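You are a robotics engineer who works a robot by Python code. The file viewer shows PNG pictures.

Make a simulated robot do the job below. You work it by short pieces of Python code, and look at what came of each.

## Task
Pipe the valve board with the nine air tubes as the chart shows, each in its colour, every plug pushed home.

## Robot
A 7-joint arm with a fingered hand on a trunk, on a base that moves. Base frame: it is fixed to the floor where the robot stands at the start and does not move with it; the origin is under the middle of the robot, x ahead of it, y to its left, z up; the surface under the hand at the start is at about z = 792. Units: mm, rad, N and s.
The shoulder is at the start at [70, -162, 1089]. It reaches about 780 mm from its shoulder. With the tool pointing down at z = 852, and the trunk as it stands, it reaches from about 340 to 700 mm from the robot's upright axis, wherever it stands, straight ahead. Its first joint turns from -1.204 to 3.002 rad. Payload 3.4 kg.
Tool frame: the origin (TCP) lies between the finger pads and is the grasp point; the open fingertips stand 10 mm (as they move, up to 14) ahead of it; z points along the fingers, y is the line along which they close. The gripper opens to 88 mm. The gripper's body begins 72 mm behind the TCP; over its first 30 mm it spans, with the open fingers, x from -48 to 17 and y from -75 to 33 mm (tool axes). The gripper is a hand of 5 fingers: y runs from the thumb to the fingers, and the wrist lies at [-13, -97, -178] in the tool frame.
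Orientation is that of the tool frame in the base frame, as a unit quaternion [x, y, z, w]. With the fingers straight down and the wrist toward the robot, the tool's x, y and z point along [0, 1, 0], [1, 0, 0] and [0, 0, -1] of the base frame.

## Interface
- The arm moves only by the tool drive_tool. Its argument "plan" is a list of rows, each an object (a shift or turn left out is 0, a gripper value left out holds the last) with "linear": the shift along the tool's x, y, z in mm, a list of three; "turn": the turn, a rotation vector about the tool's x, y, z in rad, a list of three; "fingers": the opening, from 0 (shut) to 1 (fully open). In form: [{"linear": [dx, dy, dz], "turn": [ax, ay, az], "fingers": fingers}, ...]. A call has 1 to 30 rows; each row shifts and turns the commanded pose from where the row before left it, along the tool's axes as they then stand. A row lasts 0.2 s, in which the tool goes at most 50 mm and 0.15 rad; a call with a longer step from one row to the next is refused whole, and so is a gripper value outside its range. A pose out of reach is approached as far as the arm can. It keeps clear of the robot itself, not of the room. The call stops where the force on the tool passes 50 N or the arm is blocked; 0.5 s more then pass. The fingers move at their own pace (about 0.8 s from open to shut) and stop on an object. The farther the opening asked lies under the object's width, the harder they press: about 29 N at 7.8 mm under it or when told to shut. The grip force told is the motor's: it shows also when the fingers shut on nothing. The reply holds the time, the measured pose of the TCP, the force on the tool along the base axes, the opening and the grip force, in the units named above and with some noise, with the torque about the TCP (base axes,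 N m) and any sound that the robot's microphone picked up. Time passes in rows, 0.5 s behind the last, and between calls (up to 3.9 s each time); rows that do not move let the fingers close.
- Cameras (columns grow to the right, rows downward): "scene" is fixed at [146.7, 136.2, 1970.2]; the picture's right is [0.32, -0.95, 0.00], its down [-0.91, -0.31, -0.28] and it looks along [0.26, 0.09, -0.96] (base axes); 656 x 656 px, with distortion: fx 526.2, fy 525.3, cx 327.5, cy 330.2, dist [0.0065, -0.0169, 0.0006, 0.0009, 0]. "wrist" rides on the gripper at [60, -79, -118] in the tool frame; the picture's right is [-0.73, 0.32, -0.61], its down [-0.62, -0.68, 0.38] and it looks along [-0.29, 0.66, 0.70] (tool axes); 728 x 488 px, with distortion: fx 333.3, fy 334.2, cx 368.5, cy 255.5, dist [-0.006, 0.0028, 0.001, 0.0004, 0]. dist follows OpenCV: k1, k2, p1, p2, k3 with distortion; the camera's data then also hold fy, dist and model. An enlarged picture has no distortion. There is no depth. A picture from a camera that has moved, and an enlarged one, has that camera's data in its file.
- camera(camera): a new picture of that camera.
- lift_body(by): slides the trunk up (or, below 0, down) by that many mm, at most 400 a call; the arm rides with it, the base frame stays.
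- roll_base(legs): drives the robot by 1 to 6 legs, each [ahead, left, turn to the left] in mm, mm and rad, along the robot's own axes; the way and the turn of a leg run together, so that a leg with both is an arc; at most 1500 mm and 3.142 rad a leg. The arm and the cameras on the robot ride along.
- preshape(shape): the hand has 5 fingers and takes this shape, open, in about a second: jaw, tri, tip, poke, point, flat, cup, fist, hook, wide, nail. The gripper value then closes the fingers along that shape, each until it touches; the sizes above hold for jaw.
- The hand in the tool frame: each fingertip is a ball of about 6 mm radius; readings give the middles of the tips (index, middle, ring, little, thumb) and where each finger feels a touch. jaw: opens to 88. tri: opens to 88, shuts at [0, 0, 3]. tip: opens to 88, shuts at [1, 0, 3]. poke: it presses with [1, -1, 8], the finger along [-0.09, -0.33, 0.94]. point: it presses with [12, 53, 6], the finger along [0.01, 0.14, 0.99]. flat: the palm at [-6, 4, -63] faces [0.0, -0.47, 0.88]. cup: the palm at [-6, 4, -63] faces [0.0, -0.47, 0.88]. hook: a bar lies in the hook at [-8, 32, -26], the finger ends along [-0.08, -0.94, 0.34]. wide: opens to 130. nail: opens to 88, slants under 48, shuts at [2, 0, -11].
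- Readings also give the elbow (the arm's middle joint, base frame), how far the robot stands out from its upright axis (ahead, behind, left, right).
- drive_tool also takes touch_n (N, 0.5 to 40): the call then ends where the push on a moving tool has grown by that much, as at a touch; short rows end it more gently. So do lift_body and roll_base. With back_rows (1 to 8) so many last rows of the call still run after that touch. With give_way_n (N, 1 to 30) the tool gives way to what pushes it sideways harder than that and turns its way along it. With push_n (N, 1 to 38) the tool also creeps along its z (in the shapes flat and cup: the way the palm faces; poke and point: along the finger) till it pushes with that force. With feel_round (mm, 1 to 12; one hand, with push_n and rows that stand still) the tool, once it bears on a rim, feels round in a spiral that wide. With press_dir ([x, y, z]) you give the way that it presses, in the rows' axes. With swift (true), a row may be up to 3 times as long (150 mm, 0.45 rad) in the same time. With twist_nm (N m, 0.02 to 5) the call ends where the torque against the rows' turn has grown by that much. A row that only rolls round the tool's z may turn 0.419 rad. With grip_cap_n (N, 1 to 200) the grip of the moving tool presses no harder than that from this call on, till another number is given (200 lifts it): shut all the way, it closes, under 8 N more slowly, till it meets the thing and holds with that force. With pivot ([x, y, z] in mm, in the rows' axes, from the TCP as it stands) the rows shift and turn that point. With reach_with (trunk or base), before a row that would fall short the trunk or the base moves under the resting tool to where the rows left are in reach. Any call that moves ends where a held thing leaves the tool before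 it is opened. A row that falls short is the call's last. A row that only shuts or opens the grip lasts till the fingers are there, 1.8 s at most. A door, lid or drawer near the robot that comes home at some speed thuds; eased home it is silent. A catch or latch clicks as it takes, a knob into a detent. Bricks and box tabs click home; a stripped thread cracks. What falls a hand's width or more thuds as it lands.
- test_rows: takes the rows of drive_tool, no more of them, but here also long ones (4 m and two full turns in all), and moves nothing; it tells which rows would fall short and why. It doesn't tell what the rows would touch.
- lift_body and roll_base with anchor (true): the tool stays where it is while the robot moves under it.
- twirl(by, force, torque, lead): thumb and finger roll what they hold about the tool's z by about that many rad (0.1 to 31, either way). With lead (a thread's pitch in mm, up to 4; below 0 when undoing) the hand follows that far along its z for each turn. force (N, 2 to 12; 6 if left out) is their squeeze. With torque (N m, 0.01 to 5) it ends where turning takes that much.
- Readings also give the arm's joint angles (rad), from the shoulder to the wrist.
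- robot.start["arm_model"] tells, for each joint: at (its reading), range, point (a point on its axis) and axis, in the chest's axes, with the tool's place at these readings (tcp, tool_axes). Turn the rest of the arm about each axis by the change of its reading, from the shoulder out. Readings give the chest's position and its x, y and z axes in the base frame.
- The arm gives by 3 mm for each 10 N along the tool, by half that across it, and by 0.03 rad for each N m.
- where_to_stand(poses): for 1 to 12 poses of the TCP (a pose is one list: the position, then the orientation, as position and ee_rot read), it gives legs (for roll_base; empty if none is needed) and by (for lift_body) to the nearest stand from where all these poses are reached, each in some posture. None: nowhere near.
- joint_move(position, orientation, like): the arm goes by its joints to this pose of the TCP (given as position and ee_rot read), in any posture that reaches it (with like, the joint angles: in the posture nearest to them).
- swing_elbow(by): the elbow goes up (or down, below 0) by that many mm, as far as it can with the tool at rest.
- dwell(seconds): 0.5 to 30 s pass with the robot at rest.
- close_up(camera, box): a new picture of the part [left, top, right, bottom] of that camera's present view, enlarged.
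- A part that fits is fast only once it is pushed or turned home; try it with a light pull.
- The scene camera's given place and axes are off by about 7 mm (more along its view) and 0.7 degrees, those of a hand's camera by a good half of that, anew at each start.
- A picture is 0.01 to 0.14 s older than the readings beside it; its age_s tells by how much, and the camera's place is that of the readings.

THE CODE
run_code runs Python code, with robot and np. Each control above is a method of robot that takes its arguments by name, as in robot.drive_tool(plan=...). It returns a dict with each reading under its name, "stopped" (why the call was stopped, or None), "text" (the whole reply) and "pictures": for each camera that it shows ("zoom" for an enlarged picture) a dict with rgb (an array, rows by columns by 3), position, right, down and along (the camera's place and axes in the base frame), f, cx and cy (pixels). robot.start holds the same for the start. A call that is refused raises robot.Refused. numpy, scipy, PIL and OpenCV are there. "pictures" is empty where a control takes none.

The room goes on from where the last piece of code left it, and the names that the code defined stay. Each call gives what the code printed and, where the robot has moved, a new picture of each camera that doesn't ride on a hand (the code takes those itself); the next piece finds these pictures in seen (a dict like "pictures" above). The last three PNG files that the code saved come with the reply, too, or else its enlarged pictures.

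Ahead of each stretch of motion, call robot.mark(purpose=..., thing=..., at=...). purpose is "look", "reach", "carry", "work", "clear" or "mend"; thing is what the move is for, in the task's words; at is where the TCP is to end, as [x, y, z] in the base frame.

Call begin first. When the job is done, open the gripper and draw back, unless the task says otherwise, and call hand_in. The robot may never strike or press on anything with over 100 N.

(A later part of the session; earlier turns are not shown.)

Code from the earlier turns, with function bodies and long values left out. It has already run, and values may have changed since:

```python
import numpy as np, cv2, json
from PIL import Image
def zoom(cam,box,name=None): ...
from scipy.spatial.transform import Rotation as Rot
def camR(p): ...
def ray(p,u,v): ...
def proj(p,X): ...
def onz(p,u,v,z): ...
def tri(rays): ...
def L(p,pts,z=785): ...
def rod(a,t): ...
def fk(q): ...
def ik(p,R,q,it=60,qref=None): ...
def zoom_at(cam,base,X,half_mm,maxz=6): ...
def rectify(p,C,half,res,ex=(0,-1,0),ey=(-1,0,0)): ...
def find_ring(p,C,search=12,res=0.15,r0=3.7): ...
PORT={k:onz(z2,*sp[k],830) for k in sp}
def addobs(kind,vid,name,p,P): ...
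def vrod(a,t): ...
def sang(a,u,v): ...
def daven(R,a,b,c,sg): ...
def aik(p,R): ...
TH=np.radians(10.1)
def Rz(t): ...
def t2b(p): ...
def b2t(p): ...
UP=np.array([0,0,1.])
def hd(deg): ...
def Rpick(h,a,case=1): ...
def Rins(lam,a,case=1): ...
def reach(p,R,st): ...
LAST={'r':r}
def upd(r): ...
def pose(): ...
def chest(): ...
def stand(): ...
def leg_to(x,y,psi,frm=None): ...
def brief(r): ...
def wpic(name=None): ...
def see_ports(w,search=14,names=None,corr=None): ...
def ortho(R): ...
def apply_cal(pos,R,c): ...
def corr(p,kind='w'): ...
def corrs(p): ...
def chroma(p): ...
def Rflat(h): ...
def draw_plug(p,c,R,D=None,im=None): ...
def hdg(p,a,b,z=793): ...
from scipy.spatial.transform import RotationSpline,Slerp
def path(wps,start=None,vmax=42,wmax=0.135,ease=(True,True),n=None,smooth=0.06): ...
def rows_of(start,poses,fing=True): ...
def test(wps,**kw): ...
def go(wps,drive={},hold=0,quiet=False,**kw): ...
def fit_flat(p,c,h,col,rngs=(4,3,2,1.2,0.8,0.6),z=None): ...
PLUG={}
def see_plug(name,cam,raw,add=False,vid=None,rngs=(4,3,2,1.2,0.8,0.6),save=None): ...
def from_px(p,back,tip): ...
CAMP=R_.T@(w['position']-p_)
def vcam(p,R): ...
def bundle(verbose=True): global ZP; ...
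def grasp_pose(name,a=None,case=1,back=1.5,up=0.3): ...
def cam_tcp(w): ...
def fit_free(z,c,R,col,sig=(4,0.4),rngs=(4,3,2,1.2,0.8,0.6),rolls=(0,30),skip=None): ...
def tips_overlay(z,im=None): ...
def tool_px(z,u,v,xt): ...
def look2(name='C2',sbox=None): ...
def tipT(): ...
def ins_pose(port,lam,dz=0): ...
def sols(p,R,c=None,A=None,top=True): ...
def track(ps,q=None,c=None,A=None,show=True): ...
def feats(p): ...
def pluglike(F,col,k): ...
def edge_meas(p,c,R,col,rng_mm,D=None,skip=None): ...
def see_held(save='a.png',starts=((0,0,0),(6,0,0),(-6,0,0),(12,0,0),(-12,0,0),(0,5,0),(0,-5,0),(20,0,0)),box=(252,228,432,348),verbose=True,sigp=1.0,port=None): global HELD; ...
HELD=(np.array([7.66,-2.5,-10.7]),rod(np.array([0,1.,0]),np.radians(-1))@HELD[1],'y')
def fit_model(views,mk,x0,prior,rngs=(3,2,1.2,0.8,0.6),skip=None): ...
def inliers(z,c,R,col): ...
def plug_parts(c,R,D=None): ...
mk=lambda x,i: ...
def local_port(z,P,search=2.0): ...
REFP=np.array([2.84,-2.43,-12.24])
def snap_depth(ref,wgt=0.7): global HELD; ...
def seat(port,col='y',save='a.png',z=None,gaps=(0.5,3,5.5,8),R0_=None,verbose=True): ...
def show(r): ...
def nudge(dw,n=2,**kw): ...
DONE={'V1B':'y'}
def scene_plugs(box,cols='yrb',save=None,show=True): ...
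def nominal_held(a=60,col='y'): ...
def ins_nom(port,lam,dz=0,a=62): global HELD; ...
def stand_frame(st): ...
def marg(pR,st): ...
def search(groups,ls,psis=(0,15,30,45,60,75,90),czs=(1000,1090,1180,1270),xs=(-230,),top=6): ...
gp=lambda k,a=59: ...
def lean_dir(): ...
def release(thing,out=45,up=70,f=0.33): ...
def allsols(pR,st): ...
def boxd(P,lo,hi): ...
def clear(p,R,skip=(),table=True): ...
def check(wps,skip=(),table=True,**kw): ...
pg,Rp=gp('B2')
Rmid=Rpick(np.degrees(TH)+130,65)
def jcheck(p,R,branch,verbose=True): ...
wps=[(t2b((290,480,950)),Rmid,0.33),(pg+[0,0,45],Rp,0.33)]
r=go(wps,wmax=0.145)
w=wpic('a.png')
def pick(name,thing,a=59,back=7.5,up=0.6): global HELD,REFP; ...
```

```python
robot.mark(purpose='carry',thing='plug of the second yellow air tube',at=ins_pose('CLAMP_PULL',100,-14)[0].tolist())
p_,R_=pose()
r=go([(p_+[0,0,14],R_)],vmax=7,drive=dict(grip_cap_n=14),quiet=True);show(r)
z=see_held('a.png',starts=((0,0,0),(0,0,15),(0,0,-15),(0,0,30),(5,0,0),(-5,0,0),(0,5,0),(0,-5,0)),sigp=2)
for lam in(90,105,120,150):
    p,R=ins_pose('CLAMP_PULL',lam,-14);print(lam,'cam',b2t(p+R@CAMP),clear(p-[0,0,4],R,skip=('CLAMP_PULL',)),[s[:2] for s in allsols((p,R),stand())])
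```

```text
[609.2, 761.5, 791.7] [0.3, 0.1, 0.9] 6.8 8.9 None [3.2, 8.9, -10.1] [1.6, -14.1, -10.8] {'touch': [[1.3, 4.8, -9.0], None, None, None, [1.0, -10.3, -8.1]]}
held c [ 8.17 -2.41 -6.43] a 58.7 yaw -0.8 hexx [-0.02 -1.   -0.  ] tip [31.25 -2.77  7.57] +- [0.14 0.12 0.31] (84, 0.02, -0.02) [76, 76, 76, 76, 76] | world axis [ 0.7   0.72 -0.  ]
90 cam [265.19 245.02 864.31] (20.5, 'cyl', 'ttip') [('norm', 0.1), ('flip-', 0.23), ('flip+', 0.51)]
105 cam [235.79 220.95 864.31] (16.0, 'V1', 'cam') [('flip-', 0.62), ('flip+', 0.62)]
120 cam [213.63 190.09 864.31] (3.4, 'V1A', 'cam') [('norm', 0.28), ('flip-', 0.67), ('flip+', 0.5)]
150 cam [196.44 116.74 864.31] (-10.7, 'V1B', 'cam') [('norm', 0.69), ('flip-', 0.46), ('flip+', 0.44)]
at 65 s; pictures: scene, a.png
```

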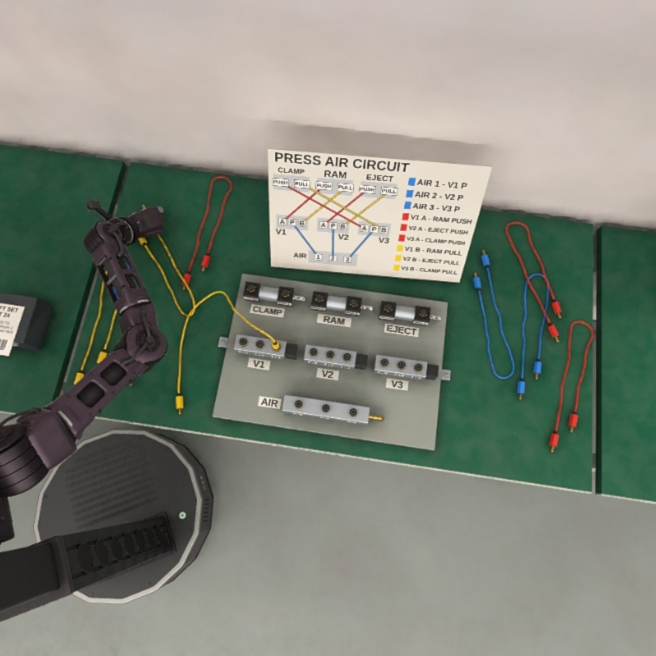

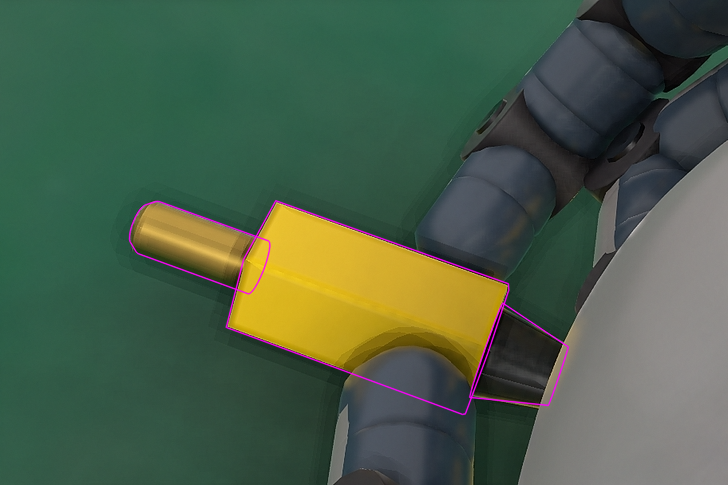

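```python
p_,R_=pose();robot.mark(purpose='mend',thing='plug of the second yellow air tube',at=[p_[0],p_[1],776.3])
r=go([(np.r_[p_[:2],779],R_)],vmax=7,quiet=True);show(r)
r=upd(robot.drive_tool(plan=[{'fingers':0.25}]));LAST['f']=0.25
p_,R_=pose();d=R_@HELD[1][:,2];d[2]=0
r=go([(np.r_[p_[:2],775.3]+d*0.8,R_)],drive=dict(touch_n=4),vmax=2,quiet=True);show(r)
r=upd(robot.drive_tool(plan=[{'fingers':0.0}],grip_cap_n=5));LAST['f']=0;show(r)
z=see_held('a.png',starts=((0,0,0),(0,0,15),(0,0,-15),(0,0,30),(5,0,0),(-5,0,0),(0,5,0),(0,-5,0)),sigp=2.5)
```

```text
[608.3, 762.1, 778.7] [-0.5, 0.5, 0.0] 5.9 8.9 None [3.2, 8.9, -10.1] [1.6, -14.1, -10.8] {'touch': [[2.4, 5.0, -9.8], None, None, None, [0.6, -10.3, -8.7]]}
[608.3, 760.1, 777.4] [-0.4, -0.3, 1.4] 0.1 22.9 None [1.6, 16.7, -9.8] [1.9, -18.8, -12.5] {'touch': [[-2.8, 13.2, -5.5], None, None, None, None]}
[608.5, 760.1, 777.2] [1.2, -0.4, 2.3] 3.6 14.3 None [3.2, 10.5, -10.1] [0.8, -16.8, -10.3] {'mean force': [-0.24, -0.39, 1.71], 'touch': [[1.9, 8.7, -8.7], None, None, None, [-0.1, -15.3, -8.1]]}
held c [  9.8   -3.46 -10.45] a 63.5 yaw -2.9 hexx [-0.05 -1.   -0.01] tip [33.94 -4.84  1.58] +- [0.03 0.07 0.13] (91, 0.01, -0.01) [83, 83, 83, 83, 83] | world axis [0.67 0.74 0.08]
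at 69 s; pictures: scene, a.png
```

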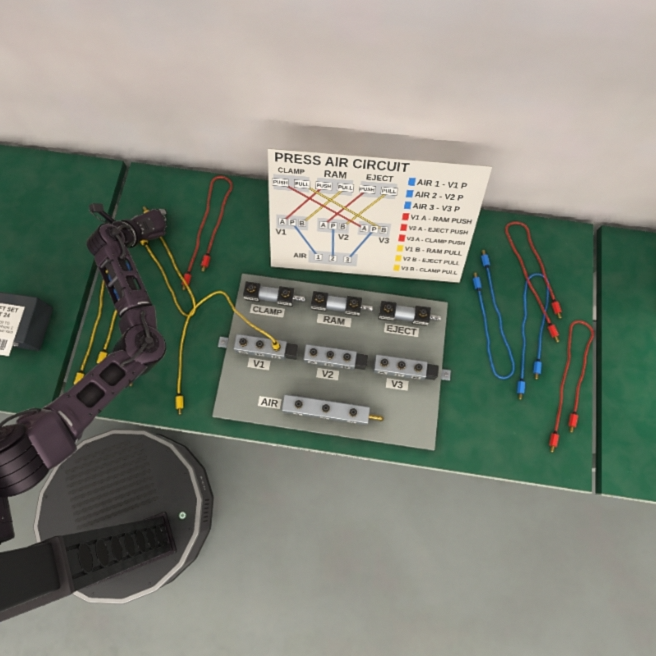

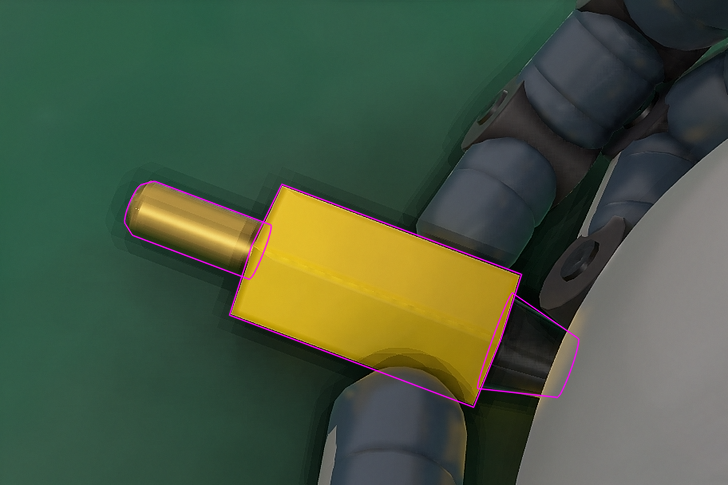

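```python
robot.mark(purpose='carry',thing='plug of the second yellow air tube',at=ins_pose('CLAMP_PULL',100,-14)[0].tolist())
p_,R_=pose()
r=go([(p_+[0,0,16],R_)],vmax=7,drive=dict(grip_cap_n=14),quiet=True);show(r)
ST8=((0,0,0),(0,0,15),(0,0,-15),(0,0,30),(5,0,0),(-5,0,0),(0,5,0),(0,-5,0))
def set_ref():
    global REFP
    d=HELD[1][:,2];REFP=HELD[0]+d*((np.array([2.5,-2.4,-11.5])-HELD[0])@d);print('pinch on axis',REFP,'behind centre %.1f'%((HELD[0]-REFP)@d))
z=see_held('a.png',starts=ST8,sigp=2);set_ref()
```

```text
[609.1, 760.0, 792.9] [-0.2, 1.0, 0.4] 5.7 10.4 None [2.6, 9.1, -11.7] [1.9, -14.5, -11.7] {'touch': [[2.5, 5.5, -11.0], None, None, None, [1.9, -9.8, -11.1]]}
held c [ 10.2   -2.46 -11.3 ] a 63.3 yaw -1.0 hexx [-0.1  -0.98  0.17] tip [34.31 -2.93  0.83] +- [0.19 0.21 0.51] (90, 0.03, -0.08) [76, 70, 69, 69, 69] | world axis [0.69 0.72 0.08]
pinch on axis [  3.97  -2.34 -14.43] behind centre 7.0
at 71 s; pictures: scene, a.png
```

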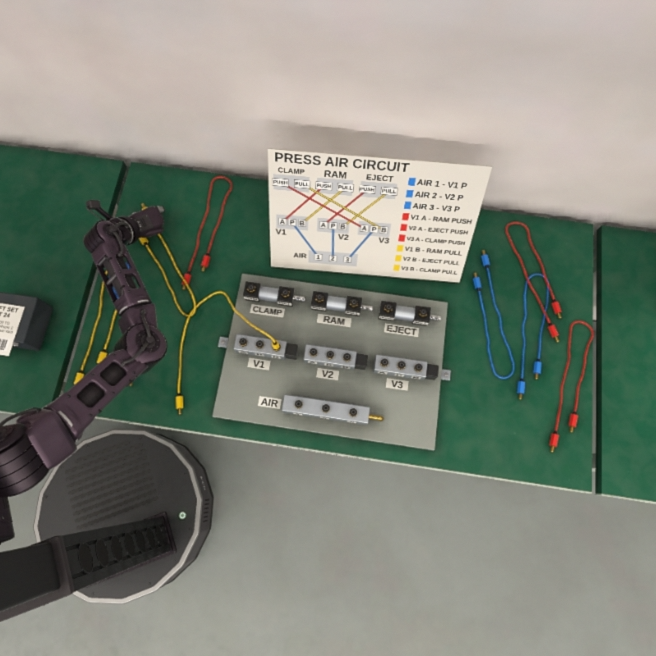

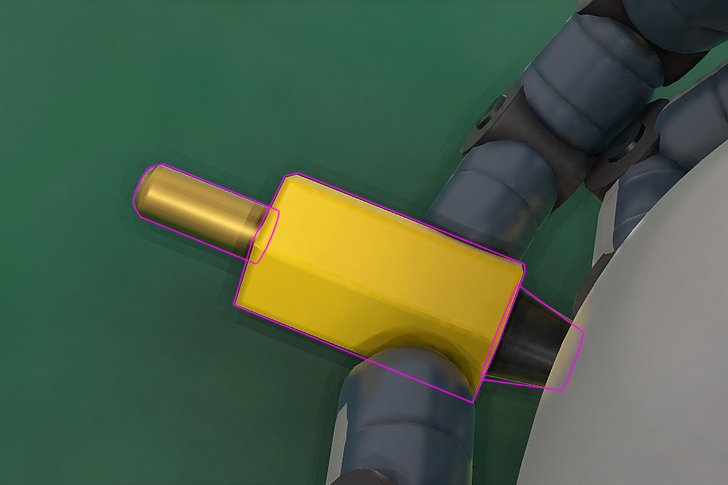

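```python
for cap in(8,11,14):
    p_,R_=pose()
    r=upd(robot.drive_tool(plan=[{'linear':(R_.T@UP*5).tolist(),'fingers':0.0}]*2,grip_cap_n=cap));show(r)
z=see_held('a.png',starts=ST8,sigp=2);set_ref()
```

```text
[609.3, 761.1, 800.9] [0.2, -0.2, 0.0] 3.3 10.0 None [2.6, 9.1, -11.7] [1.9, -14.5, -11.7] {'touch': [[3.2, 5.8, -12.6], None, None, None, [2.1, -9.9, -11.1]]}
[609.2, 761.1, 811.1] [0.6, 0.3, 0.2] 5.0 10.0 None [2.6, 9.1, -11.7] [2.3, -13.6, -11.4] {'touch': [[3.0, 4.9, -12.3], None, None, None, [0.8, -10.1, -9.5]]}
[610.3, 760.9, 823.1] [-0.5, -0.6, -0.1] 5.9 9.0 None [2.6, 9.1, -11.7] [2.3, -13.6, -11.4] {'touch': [[4.7, 4.7, -10.8], None, None, None, [1.2, -9.6, -9.6]]}
held c [  9.92  -2.49 -10.45] a 64.2 yaw -4.1 hexx [-0.17 -0.97  0.2 ] tip [34.17 -4.4   1.27] +- [0.03 0.03 0.08] (85, 0.02, -0.07) [74, 74, 74, 74, 73] | world axis [0.65 0.75 0.09]
pinch on axis [  3.52  -1.99 -13.55] behind centre 7.1
at 74 s; pictures: scene, a.png
```

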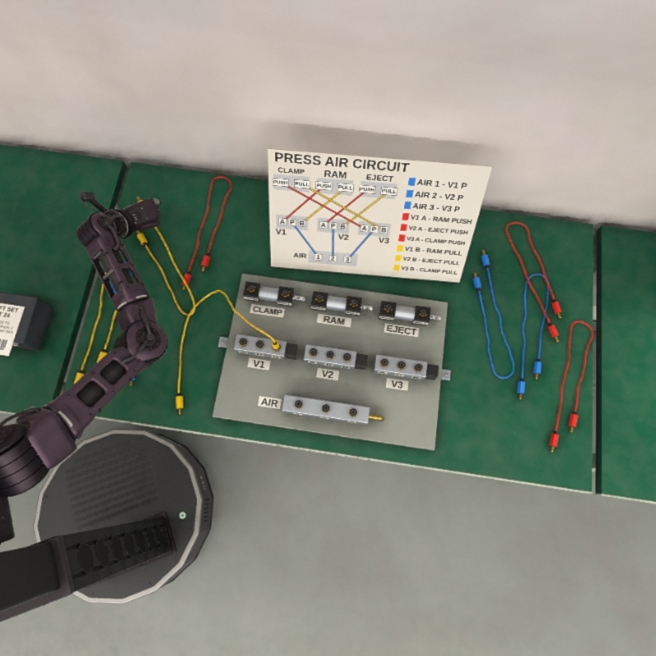

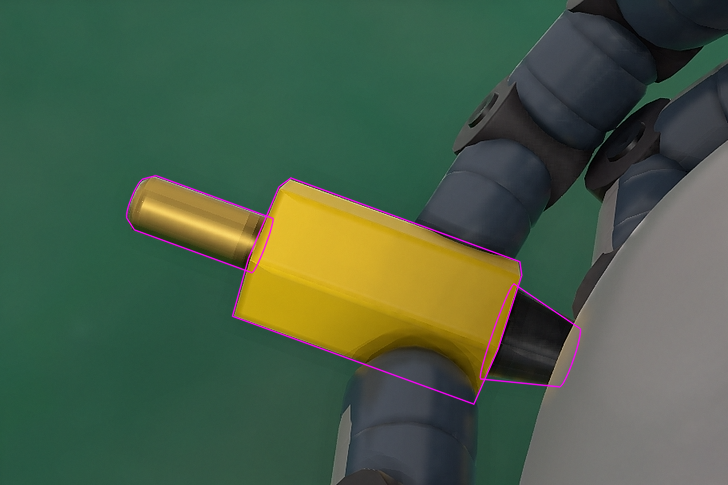

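```python
def Rtab(h,a=60): return Rpick(h+np.degrees(TH),a)
wps=[(t2b((430,480,880)),Rtab(70,64)),(t2b((310,450,925)),Rtab(140,64))]
ok=check(wps)
st2=(-235,330,30,1088);p2=t2b((310,200,925));p1,R1=ins_pose('CLAMP_PULL',200,28)
_,ps=path([(p1,R1)],start=(p2,Rtab(140,64)));tr1=track(path(wps)[1],show=False)
print(track(ps,tr1['q'],*stand_frame(st2)),min(clear(p,R,('CLAMP_PULL',)) for p,R,_ in ps))
p,R=ins_pose('CLAMP_PULL',200,-18);print(clear(p,R,('CLAMP_PULL',)),allsols((p,R),st2))
```

```text
16 rows | every row is in reach | clear (50.9, 'table', 'ttip') row 0 | track {'q': [-0.01, 1.47, 0.1, 1.54, 2.1, -1.21, -0.34], 'margin': 0.09, 'end': 0.2, 'step': 0.2, 'cost': 2.69, 'elbow': 932.9}
[-0.14  1.36  0.35  1.61  1.96 -1.29 -0.29] 0.13 [  74.02  -28.46 1029.91]
[-0.33  1.28  0.6   1.71  1.85 -1.23 -0.56] 0.19 [  54.47  -35.41 1010.6 ]
[-0.45  1.17  0.75  1.78  1.79 -1.14 -0.93] 0.27 [ 29.07 -40.45 986.76]
[-0.41  1.01  0.8   1.8   1.76 -1.13 -1.37] 0.29 [  6.52 -31.33 946.34]
[-0.49  0.95  0.83  1.74  1.93 -1.03 -1.94] 0.38 [-14.14 -33.16 936.79]
[-0.5   0.93  0.82  1.67  2.06 -1.03 -2.3 ] 0.38 [-18.75 -31.16 931.11]
[-0.5   0.93  0.82  1.67  2.06 -1.03 -2.3 ] 0.38 [-18.75 -31.16 931.11]
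max step 0.24743036804364937
{'q': array([-0.5 ,  0.93,  0.82,  1.67,  2.06, -1.03, -2.3 ]), 'margin': np.float64(0.1255743267101388), 'end': np.float64(0.38093853205681283), 'step': np.float64(0.24743036804364937), 'cost': np.float64(1.8981159113836534), 'elbow': np.float64(931.1067520202646)} (41.4, 'V2P', 'cam')
(8.3, 'V2', 'cam') [('norm', 0.7, array([ 1.1 ,  1.75, -1.79,  1.59,  0.43,  0.72, -0.35]), array([  36.,  -56., 1096.])), ('flip-', 0.51, array([-0.04,  1.81, -0.93,  1.59, -2.28, -0.88,  2.49]), array([  75.,  -30., 1138.])), ('flip+', 0.49, array([-0.57,  0.96,  0.69,  1.59,  2.22, -0.91, -2.51]), array([-23., -37., 940.]))]
at 75 s; pictures: scene
```

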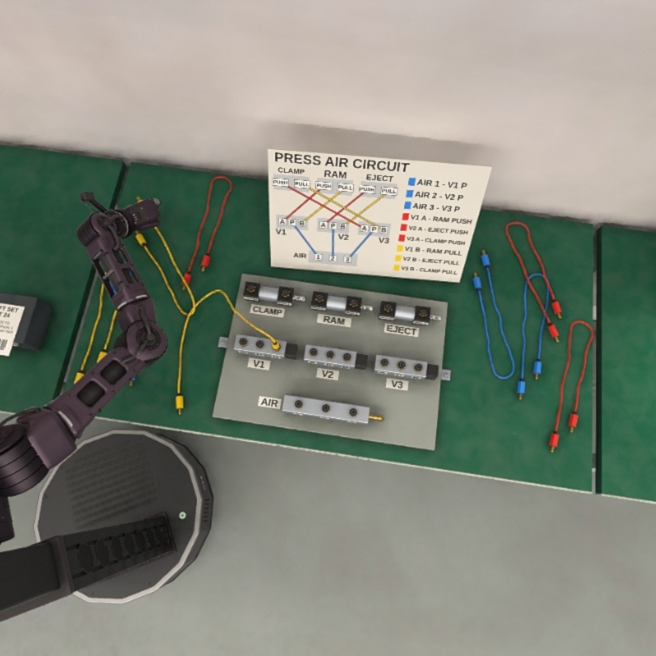

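```python
robot.mark(purpose='carry',thing='plug of the second yellow air tube',at=ins_pose('CLAMP_PULL',200,-14)[0].tolist())
r=upd(robot.drive_tool(plan=[{'linear':(pose()[1].T@UP*6).tolist()}],grip_cap_n=24));show(r)
r=upd(robot.lift_body(by=70));show(r);print(stand())
wps=[(t2b((420,480,915)),Rtab(75,64)),(t2b((310,450,925)),Rtab(140,64))]
if check(wps):
    r=go(wps);print(r['elbow'])
    z=see_held('a.png');Image.fromarray(wpic()['rgb']).save('b.png')
```

```text
[608.8, 760.3, 828.7] [-0.9, 0.3, 0.9] 11.2 8.4 None [2.7, 8.2, -10.6] [2.3, -13.6, -11.4] {'touch': [[3.2, 4.8, -10.7], None, None, None, [1.8, -10.0, -9.7]]}
[609.3, 760.9, 897.9] [-1.0, -0.4, 0.2] 11.4 8.4 None [3.9, 8.1, -11.3] [2.3, -13.6, -11.4] {'touch': [[4.1, 4.8, -11.7], None, None, None, [2.4, -9.6, -10.2]]}
[-244.9   582.5    29.64 1157.3 ]
16 rows | every row is in reach | clear (122.6, 'table', 'ttip') row 0 | track {'q': [0.02, 1.26, 0.09, 1.5, 1.91, -1.24, -0.38], 'margin': 0.08, 'end': 0.17, 'step': 0.19, 'cost': 2.52, 'elbow': 991.34}
time: 81.0 | position: [427.3, 679.4, 926.3] | force: [0.5, -0.7, 1.0] | torque: [-0.03, -0.01, -0.01] | opening: 7.5 | grip_force: 10.6 | joint angles: [0.131, 1.466, -0.267, 1.504, 2.178, -1.021, -0.487] | stopped: None
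    touch : [[3.9, 4.5, -10.8], None, None, None, [2.9, -9.6, -10.6]]
    joints allow a turn about the tool's z of : [2.618, -0.349]
   off [0.66 0.94 1.3 ] [-0.08 -0.01 -0.3 ]
[232.8, 417.8, 1124.4]
held c [ 10.65  -2.25 -10.07] a 72.2 yaw -7.2 hexx [-0.22 -0.92  0.31] tip [36.16 -5.64 -1.89] +- [0.2  0.49 0.73] (103, 0.04, -0.04) [78, 77, 77, 77, 77] | world axis [-0.91  0.39  0.14]
at 81 s; pictures: scene, a.png, b.png
```

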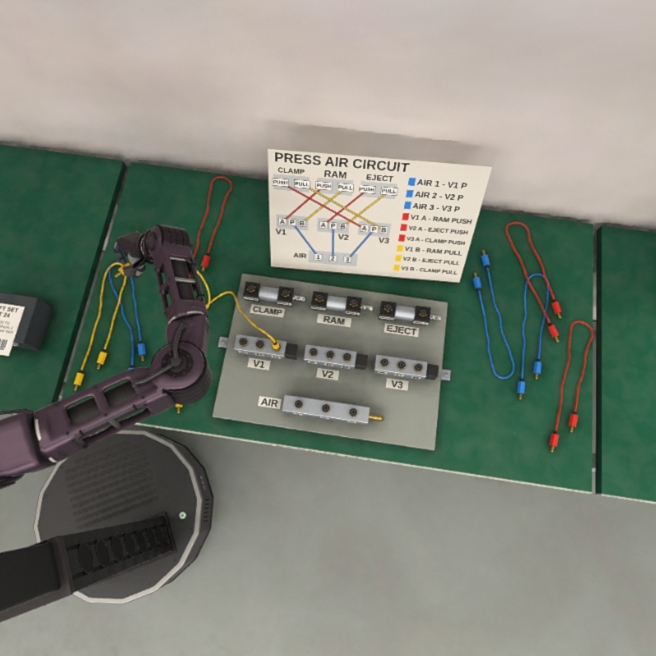

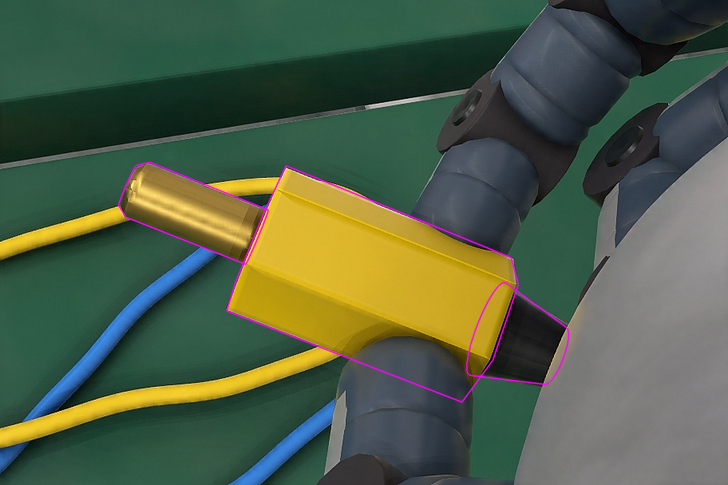

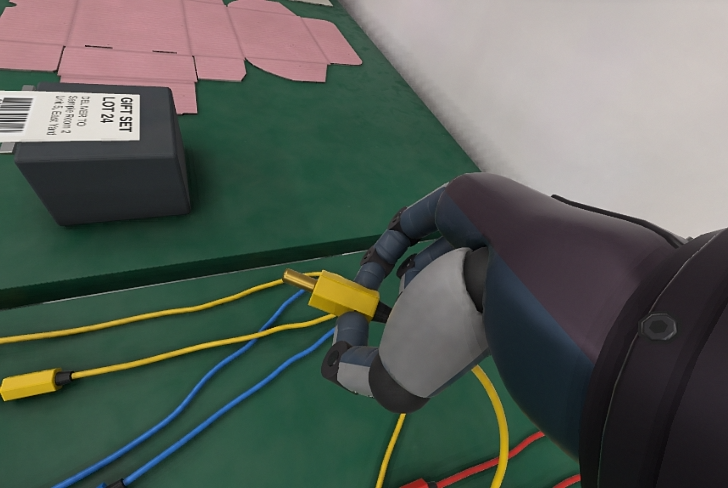

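```python
r=upd(robot.roll_base(legs=[leg_to(-235,325,30)]));show(r);print(stand())
z=see_held('a.png')
def options(port,lams,dz=-18):
    for lam in lams:
        p,R=ins_pose(port,lam,dz);print(lam,'cam',b2t(p+R@CAMP).round(),clear(p,R,skip=(port,)),[s[:2] for s in allsols((p,R),stand())])
options('CLAMP_PULL',(195,205,212,220,230))
zs=zoom('scene',[100,200,340,440],'b.png')
```

```text
[484.3, 431.2, 926.8] [-0.2, 0.3, -0.3] 10.8 7.5 None [3.9, 8.1, -11.3] [3.2, -12.8, -11.4] {'touch': [[4.0, 4.7, -11.4], None, None, None, [3.5, -8.2, -11.0]]}
[-234.75  324.12   30.02 1158.4 ]
held c [10.61 -2.12 -9.93] a 71.5 yaw -6.4 hexx [-0.21 -0.93  0.3 ] tip [36.05 -5.12 -1.41] +- [0.08 0.19 0.29] (106, 0.01, 0.0) [94, 94, 94, 94, 94] | world axis [-0.91  0.4   0.13]
195 cam [243.  21. 826.] (-6.9, 'V2', 'cam') [('norm', 0.65), ('flip-', 0.49), ('flip+', 0.29)]
205 cam [262.   5. 826.] (11.9, 'V2', 'cam') [('norm', 0.52), ('flip-', 0.37), ('flip+', 0.19)]
212 cam [276.  -4. 826.] (15.2, 'board', 'cam') [('norm', 0.34), ('flip-', 0.24), ('flip+', 0.08)]
220 cam [295. -12. 826.] (12.4, 'cyl', 'cam') [('norm', 0.13), ('flip-', 0.09)]
230 cam [318. -18. 826.] (-11.4, 'cyl', 'cam') []
at 83 s; pictures: scene, a.png, b.png
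```

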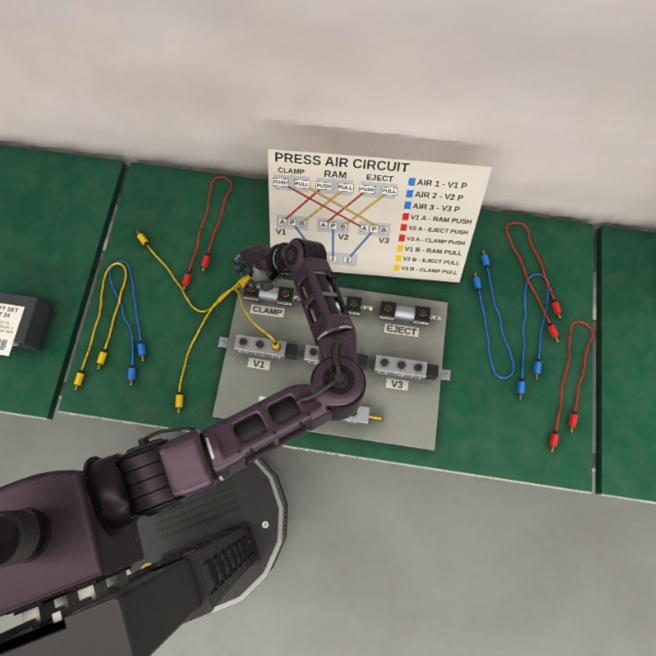

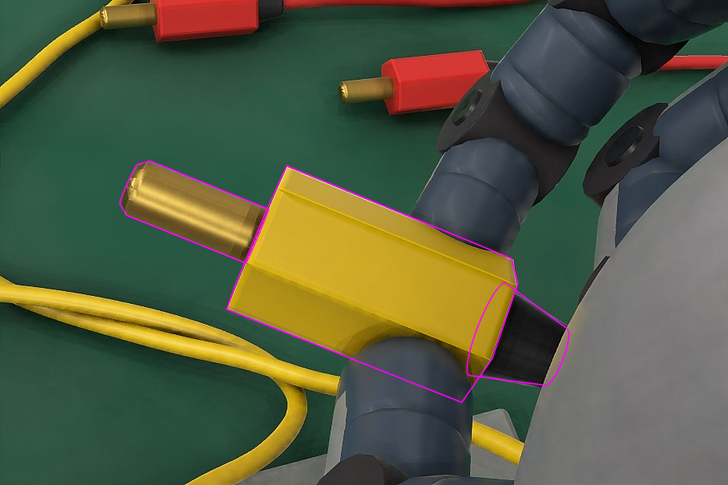

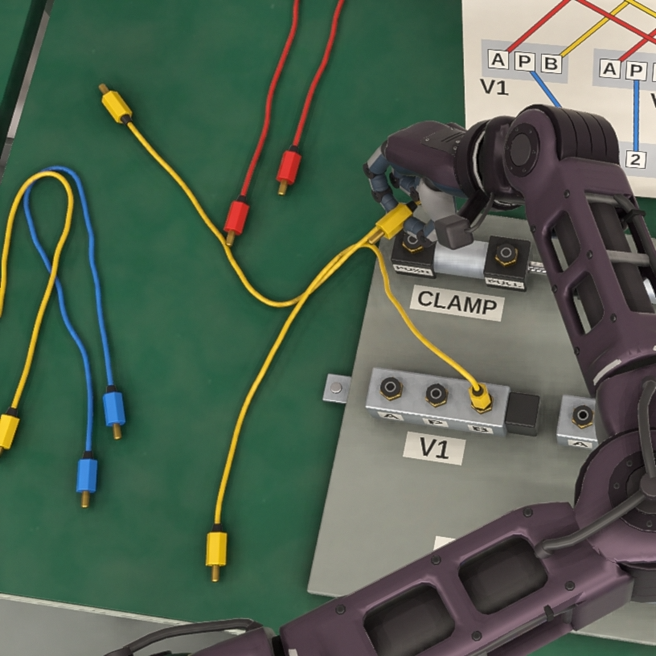

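```python
set_ref()
p1,R1=ins_pose('CLAMP_PULL',204,25);p2,_=ins_pose('CLAMP_PULL',204,-20)
p_,R_=pose();Rm=Slerp([0,1],Rot.from_matrix([R_,R1]))(0.6).as_matrix()
wps=[(p_*0.4+p1*0.6+[0,0,12],Rm),(p1,R1)]
if check(wps+[(p2,R1)],skip=('CLAMP_PULL',)):
    r=go(wps);print(r['elbow'])
    z=see_held('a.png',port='CLAMP_PULL');Image.fromarray(wpic()['rgb']).save('b.png')
    print(snap_depth(REFP,0));options('CLAMP_PULL',(200,205,210))
```

```text
pinch on axis [  2.97  -1.22 -12.49] behind centre 8.1
17 rows | every row is in reach | clear (9.9, 'V2', 'cam') row 16 | track {'q': [-0.26, 0.7, 0.64, 1.33, 2.09, -1.19, -2.79], 'margin': 0.21, 'end': 0.21, 'step': 0.22, 'cost': 2.2, 'elbow': 934.62}
time: 88.1 | position: [525.0, 369.8, 896.9] | force: [-0.3, 0.0, -1.3] | torque: [0.0, -0.03, 0.01] | opening: 7.5 | grip_force: 10.7 | joint angles: [-0.267, 0.698, 0.744, 1.477, 2.005, -1.208, -2.611] | stopped: None
    touch : [[4.1, 5.0, -11.5], None, None, None, [3.1, -9.6, -10.9]]
    joints allow a turn about the tool's z of : [3.142, -3.84]
   off [-0.82  1.4  -0.27] [ 0.06  0.04 -0.52]
[176.3, 194.1, 936.6]
held c [ 11.18  -2.24 -10.47] a 72.2 yaw -3.6 hexx [-0.16 -0.94  0.3 ] tip [36.84 -3.94 -2.25] +- [0.05 0.15 0.24] (92, 0.02, -0.12) [81, 81, 81, 80, 79] | world axis [-0.04  0.04 -1.  ] tip-port [ 0.18  1.79 23.41]
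0.7642904298265554
200 cam [255.  11. 829.] (5.1, 'V2', 'cam') [('norm', 0.6), ('flip-', 0.48), ('flip+', 0.2)]
205 cam [265.   3. 829.] (15.0, 'V2', 'cam') [('norm', 0.53), ('flip-', 0.39), ('flip+', 0.18)]
210 cam [275.  -3. 829.] (17.6, 'board', 'cam') [('norm', 0.4), ('flip-', 0.29), ('flip+', 0.1)]
at 88 s; pictures: scene, a.png, b.png
```

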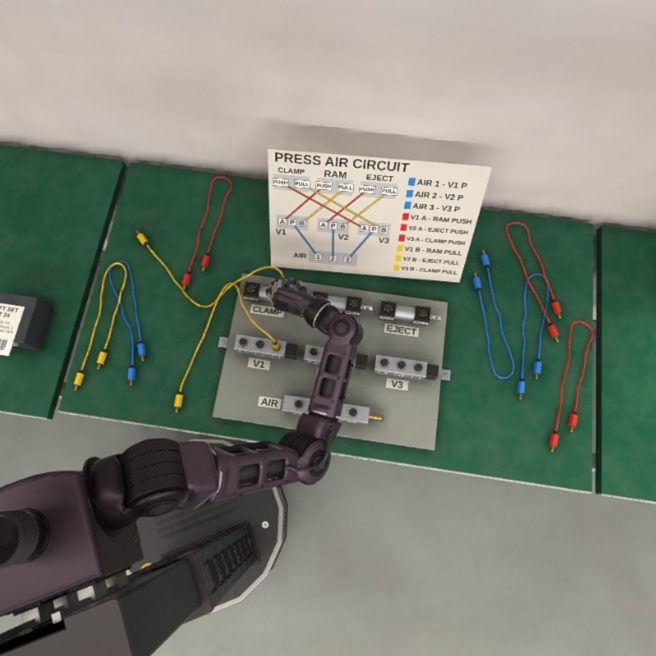

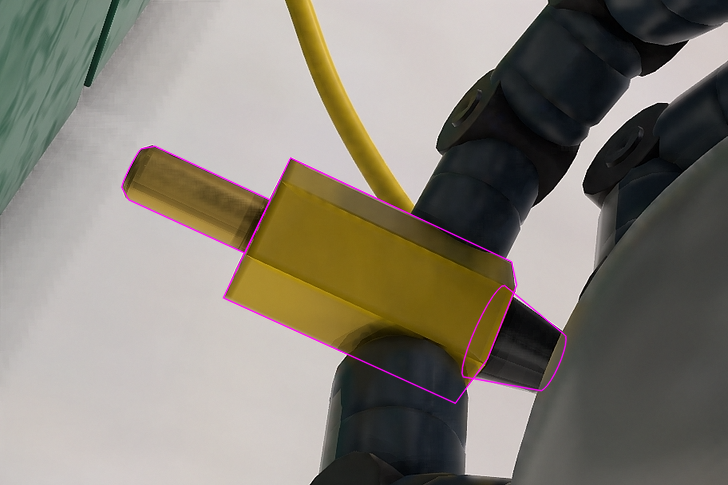

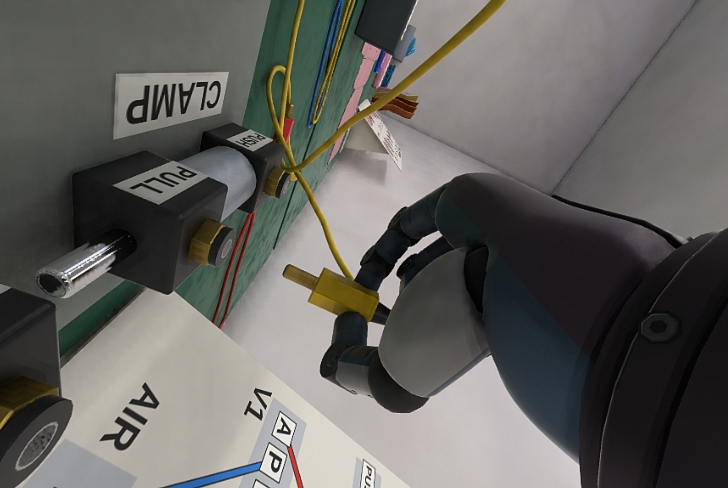

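```python
def cur_lam(): 
    h=lean_dir();R=pose()[1];d=R@HELD[1][:,2];h=-R[:,2]+d*(d@R[:,2]);return (np.degrees(np.arctan2(h[1],h[0])-TH))%360
def tilt_fix(R,gain=1.0):
    ax=R@HELD[1][:,2];return Rot.from_rotvec(np.cross(ax,-UP)*gain).as_matrix()@R
def measure(port,save='a.png'):
    z=see_held(save,port=port,starts=((0,0,0),(4,0,0),(-4,0,0),(10,0,0),(0,4,0),(0,-4,0)));t=snap_depth(REFP,0.6)
    Pl,s=local_port(z,PORT[port]);p_,R_=LAST['tcp']
    if s<4 or np.linalg.norm(Pl-PORT[port])>2.2: print('ring not trusted',Pl-PORT[port],s);Pl=PORT[port]
    err=p_+R_@tipT()-Pl;print('depth snap %.1f'%t,'ring',Pl-PORT[port],round(s,1),'tip error',err);return err
def hover(port,dz=7,lam=None):
    p0,R0p=pose();Rn=tilt_fix(R0p) if lam is None else ins_pose(port,lam)[1]
    r=go([(PORT[port]+UP*dz-Rn@tipT(),Rn)],vmax=9,wmax=0.06,quiet=True,hold=1)
    if r['stopped'] or np.linalg.norm(r['force'])>2.5:show(r)
    return measure(port)
def enter(port,err,thing,depth=7.0,gain=0.6):
    p0,R0p=pose();Rn=tilt_fix(R0p,gain);tipw=p0+R0p@tipT()-err
    robot.mark(purpose='work',thing=thing,at=(tipw-UP*14-Rn@tipT()).tolist())
    r=go([(tipw+UP*min(2.5,err[2]-1)-Rn@tipT(),Rn),(tipw-UP*depth-Rn@tipT(),Rn)],drive=dict(touch_n=4),vmax=2.2,smooth=0.02,ease=(False,False),quiet=True);show(r)
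    p1,R1=pose();dep=-(p1+R1@tipT()-tipw)[2];print('depth about %.1f'%dep);return dep
err=hover('CLAMP_PULL',7,205)
```

```text
held c [11.73 -0.98 -9.64] a 75.6 yaw -0.1 hexx [-0.09 -0.93  0.36] tip [37.89 -1.02 -2.94] +- [0.09 0.25 0.36] (97, 0.02, -0.11) [84, 84, 84, 83, 83] | world axis [-0.08  0.02 -1.  ] tip-port [-0.89  2.08  4.6 ]
depth snap -0.6 ring [-0.71  0.32 -1.14] 6.1 tip error [-0.32  1.4   5.68]
at 90 s; pictures: scene, a.png
```

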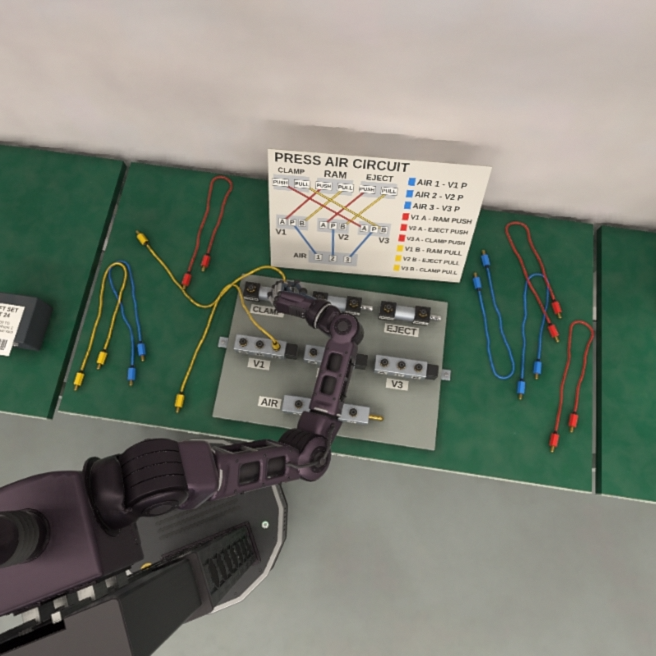

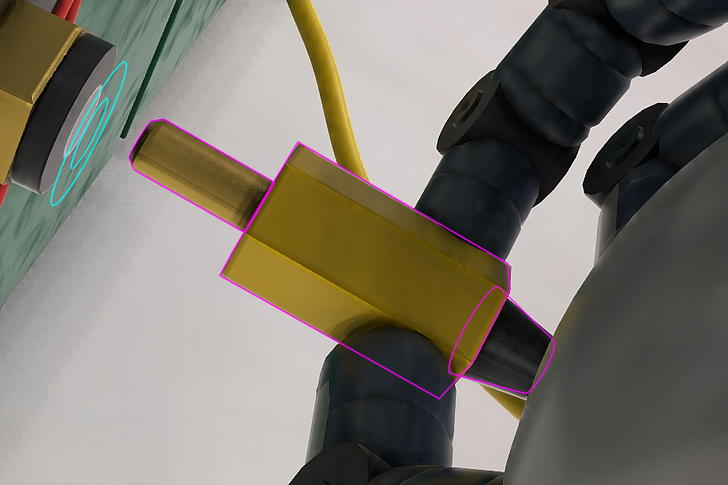

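```python
dep=enter('CLAMP_PULL',err,'plug of the second yellow air tube into CLAMP PULL',gain=0.4)
g,c,R=seat('CLAMP_PULL',gaps=(5,7,9,12,14));p_,R_=pose();print(R_.T@(c-p_),R_.T@R[:,2],LAST['r']['elbow'])
```

```text
[526.2, 367.8, 868.5] [-0.4, -0.4, 1.8] 16.7 7.9 None [3.9, 8.1, -11.3] [4.4, -12.5, -10.8] {'touch': [[5.3, 5.0, -10.7], None, None, None, [2.9, -9.2, -11.3]]}
depth about 5.0
gap 8.9 lean of top (deg) [ 2.4  -0.92] shift [-0.05  0.13] (71, 0.02, -0.13) [(70, 8.9), (70, 8.9), (65, 8.9), (65, 8.9)]
[11.62 -1.04 -9.34] [0.97 0.   0.26] [180.5, 197.7, 934.5]
at 92 s; pictures: scene, a.png
```

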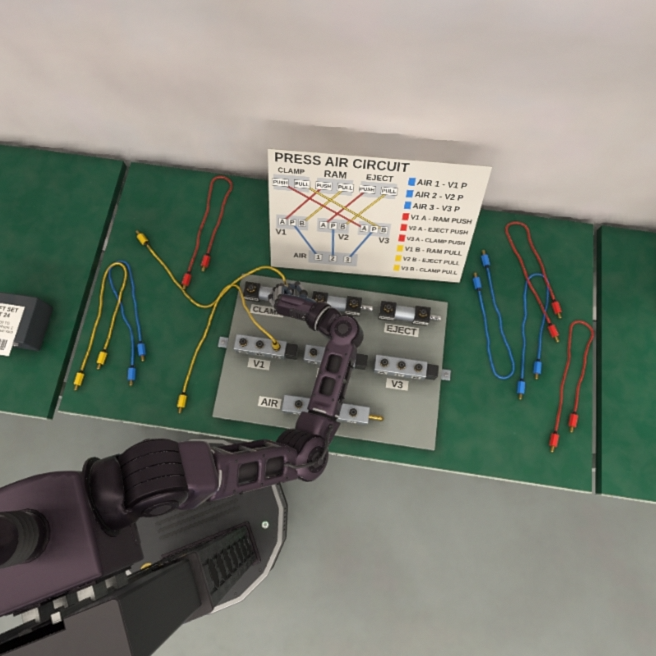

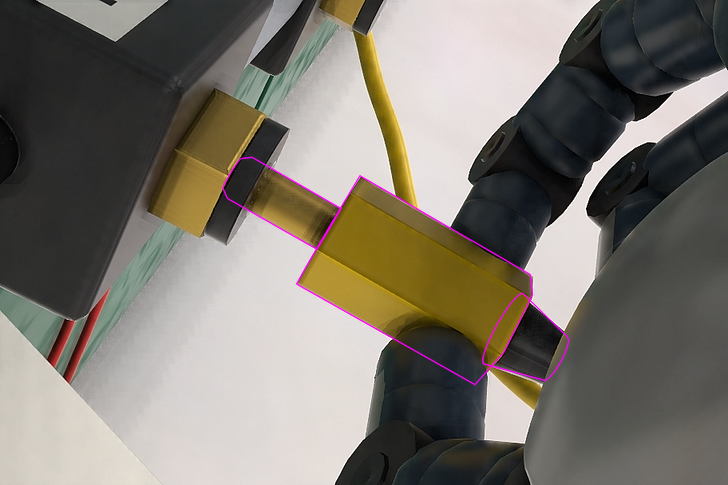

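```python
def press(port,gap,lean=(0,0),side=2.0,cap=30,extra=9.0,touch=26):
    p0,R0p=pose();y=R0p[:,1].copy();y[2]=0;fix=-np.r_[np.radians(lean)*24,0];n=8;rows=[];prev=np.zeros(3)
    for i in range(1,n+1):
        s=i/n;d=fix*min(1,3*s)-UP*(gap+extra)*s-y*side*min(1,s*1.4);rows.append({'linear':(R0p.T@(d-prev)).tolist()});prev=d
    r=upd(robot.drive_tool(plan=rows,touch_n=touch,grip_cap_n=cap));show(r);return r
r=press('CLAMP_PULL',g,np.degrees(-R[:2,2]))
g,c,R=seat('CLAMP_PULL')
```

```text
[526.1, 368.6, 856.5] [0.4, 3.1, 13.1] 29.1 6.2 None [2.8, 8.6, -11.5] [2.6, -11.0, -11.6] {'touch': [[2.8, 6.1, -10.4], None, None, None, [2.6, -8.2, -11.7]], 'heard': 'snap'}
gap -0.5 lean of top (deg) [ 0.48 -2.49] shift [0.27 0.07] (44, 0.04, -0.07) [(40, -0.5), (38, -0.5), (37, -0.4), (28, 3.0)]
at 94 s; pictures: scene, a.png
```

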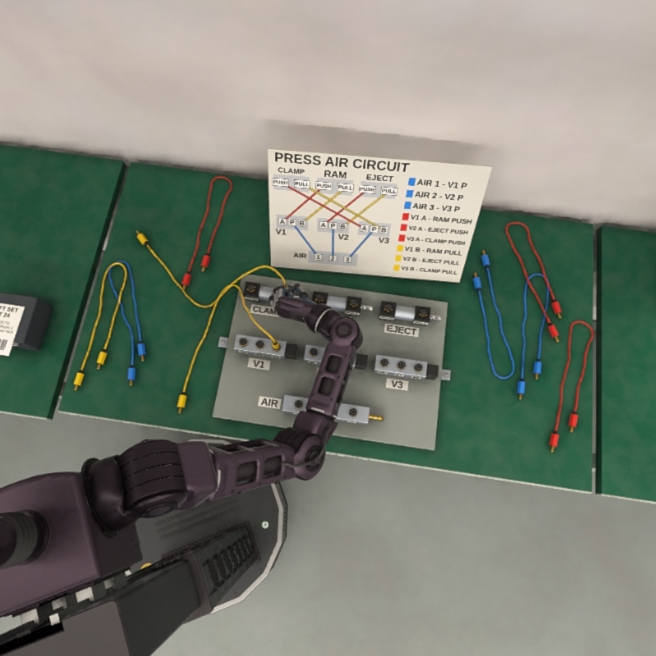

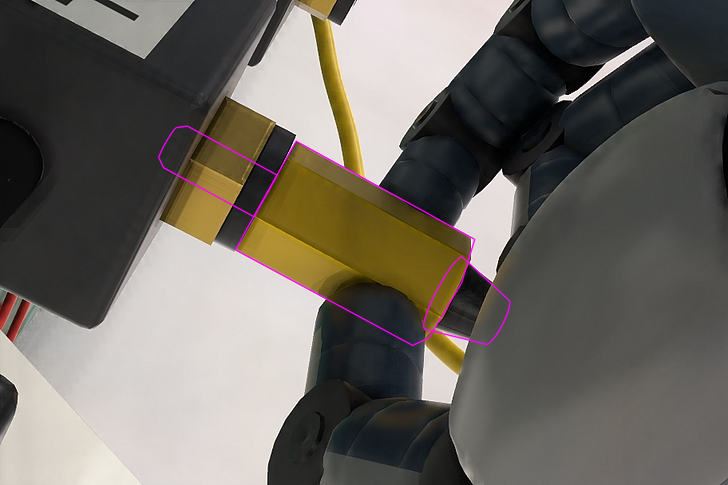

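```python
def pull(port,col,thing):
    F=np.array(LAST['r']['force']);robot.mark(purpose='work',thing=thing,at=(pose()[0]+[0,0,4]).tolist())
    z0=pose()[0][2];r=nudge([0.3*F[0],0.3*F[1],(F[2]+5.5)*0.42],4)
    if r['force'][2]>-3.5: r=nudge([0,0,(r['force'][2]+5.5)*0.42],2)
    ok=r['force'][2]<-3.0
    g,c,R=seat(port,col,gaps=(0,3))
    if ok and g<1.2:DONE[port]=col
    print('HOLDS' if port in DONE else 'NOT SURE');return port in DONE
def release(thing,port,out=35,up=75,f=0.3,first=(9,22)):
    p,R=pose();h=lean_dir();end=p+h*out+UP*up
    rows=[{'linear':(R.T@np.array([0,0,-1.0])).tolist(),'fingers':0.2},{'linear':(R.T@np.array([0,0,-0.5])).tolist(),'fingers':f}];LAST['f']=f
    st,ps=path([(p+h*first[0]+UP*first[1],R,f),(end,R,f)],start=(p-UP*1.5,R),vmax=26)
    cl=min(clear(q,Rq,(port,)) for q,Rq,_ in ps);print('clear',cl)
    if cl[0]<2: print('NOT RELEASED');return
    robot.mark(purpose='clear',thing=thing,at=end.tolist())
    r=upd(robot.drive_tool(plan=rows+rows_of(st,ps)));brief(r);return r
th='plug of the second yellow air tube in CLAMP PULL'
if pull('CLAMP_PULL','y',th): release(th,'CLAMP_PULL')
found=scene_plugs([50,170,310,430],save='b.png')
Image.fromarray(wpic()['rgb']).save('c.png')
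```

```text
[526.8, 368.9, 857.3] [-2.7, 2.5, 1.2] 29.1 6.2 None [2.8, 8.6, -11.5] [3.3, -11.0, -12.5] {'touch': [[2.8, 6.4, -10.7], None, None, None, [3.5, -8.3, -11.9]]}
[527.6, 368.7, 859.3] [-2.7, 1.4, -3.5] 29.1 6.1 None [2.8, 8.6, -11.5] [3.8, -10.8, -12.3] {'touch': [[3.4, 5.8, -11.4], None, None, None, [3.3, -8.5, -11.4]]}
gap 0.5 lean of top (deg) [ 1.4  -1.84] shift [-0.35  0.28] (46, 0.03, -0.07) [(40, 0.5), (39, 0.4), (38, 0.5), (38, 0.5)]
HOLDS
clear (17.7, 'V2', 'cam')
time: 97.8 | position: [496.7, 347.1, 936.1] | force: [-0.2, 0.5, -0.5] | torque: [0.0, 0.01, 0.0] | opening: 26.7 | grip_force: 0.0 | joint angles: [-0.422, 0.717, 0.888, 1.63, 2.056, -1.244, -2.597] | stopped: None
    joints allow a turn about the tool's z of : [3.142, -3.665]
0 y table [441.87 502.19] hdg 45 (75, 0.19, 0.45) 85
1 y table [224.61 124.57] hdg 36 (83, 0.54, -0.23) 76
2 y table [134.01 517.01] hdg 174 (82, 0.19, 0.51) 123
3 y table [ 77.65 554.99] hdg 175 (87, 0.21, 0.32) 141
4 y table [ 65.49 312.68] hdg 183 (84, 0.15, 0.4) 126
5 r table [409.93 334.68] hdg 177 (110, 0.14, 0.81) 95
6 r table [354.64 369.71] hdg 177 (96, 0.16, 0.85) 93
7 b table [167.81 433.12] hdg 203 (85, 0.15, 0.62) 105
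8 b table [108.01 440.49] hdg 192 (87, 0.1, 0.47) 115
at 98 s; pictures: scene, a.png, b.png, c.png
```

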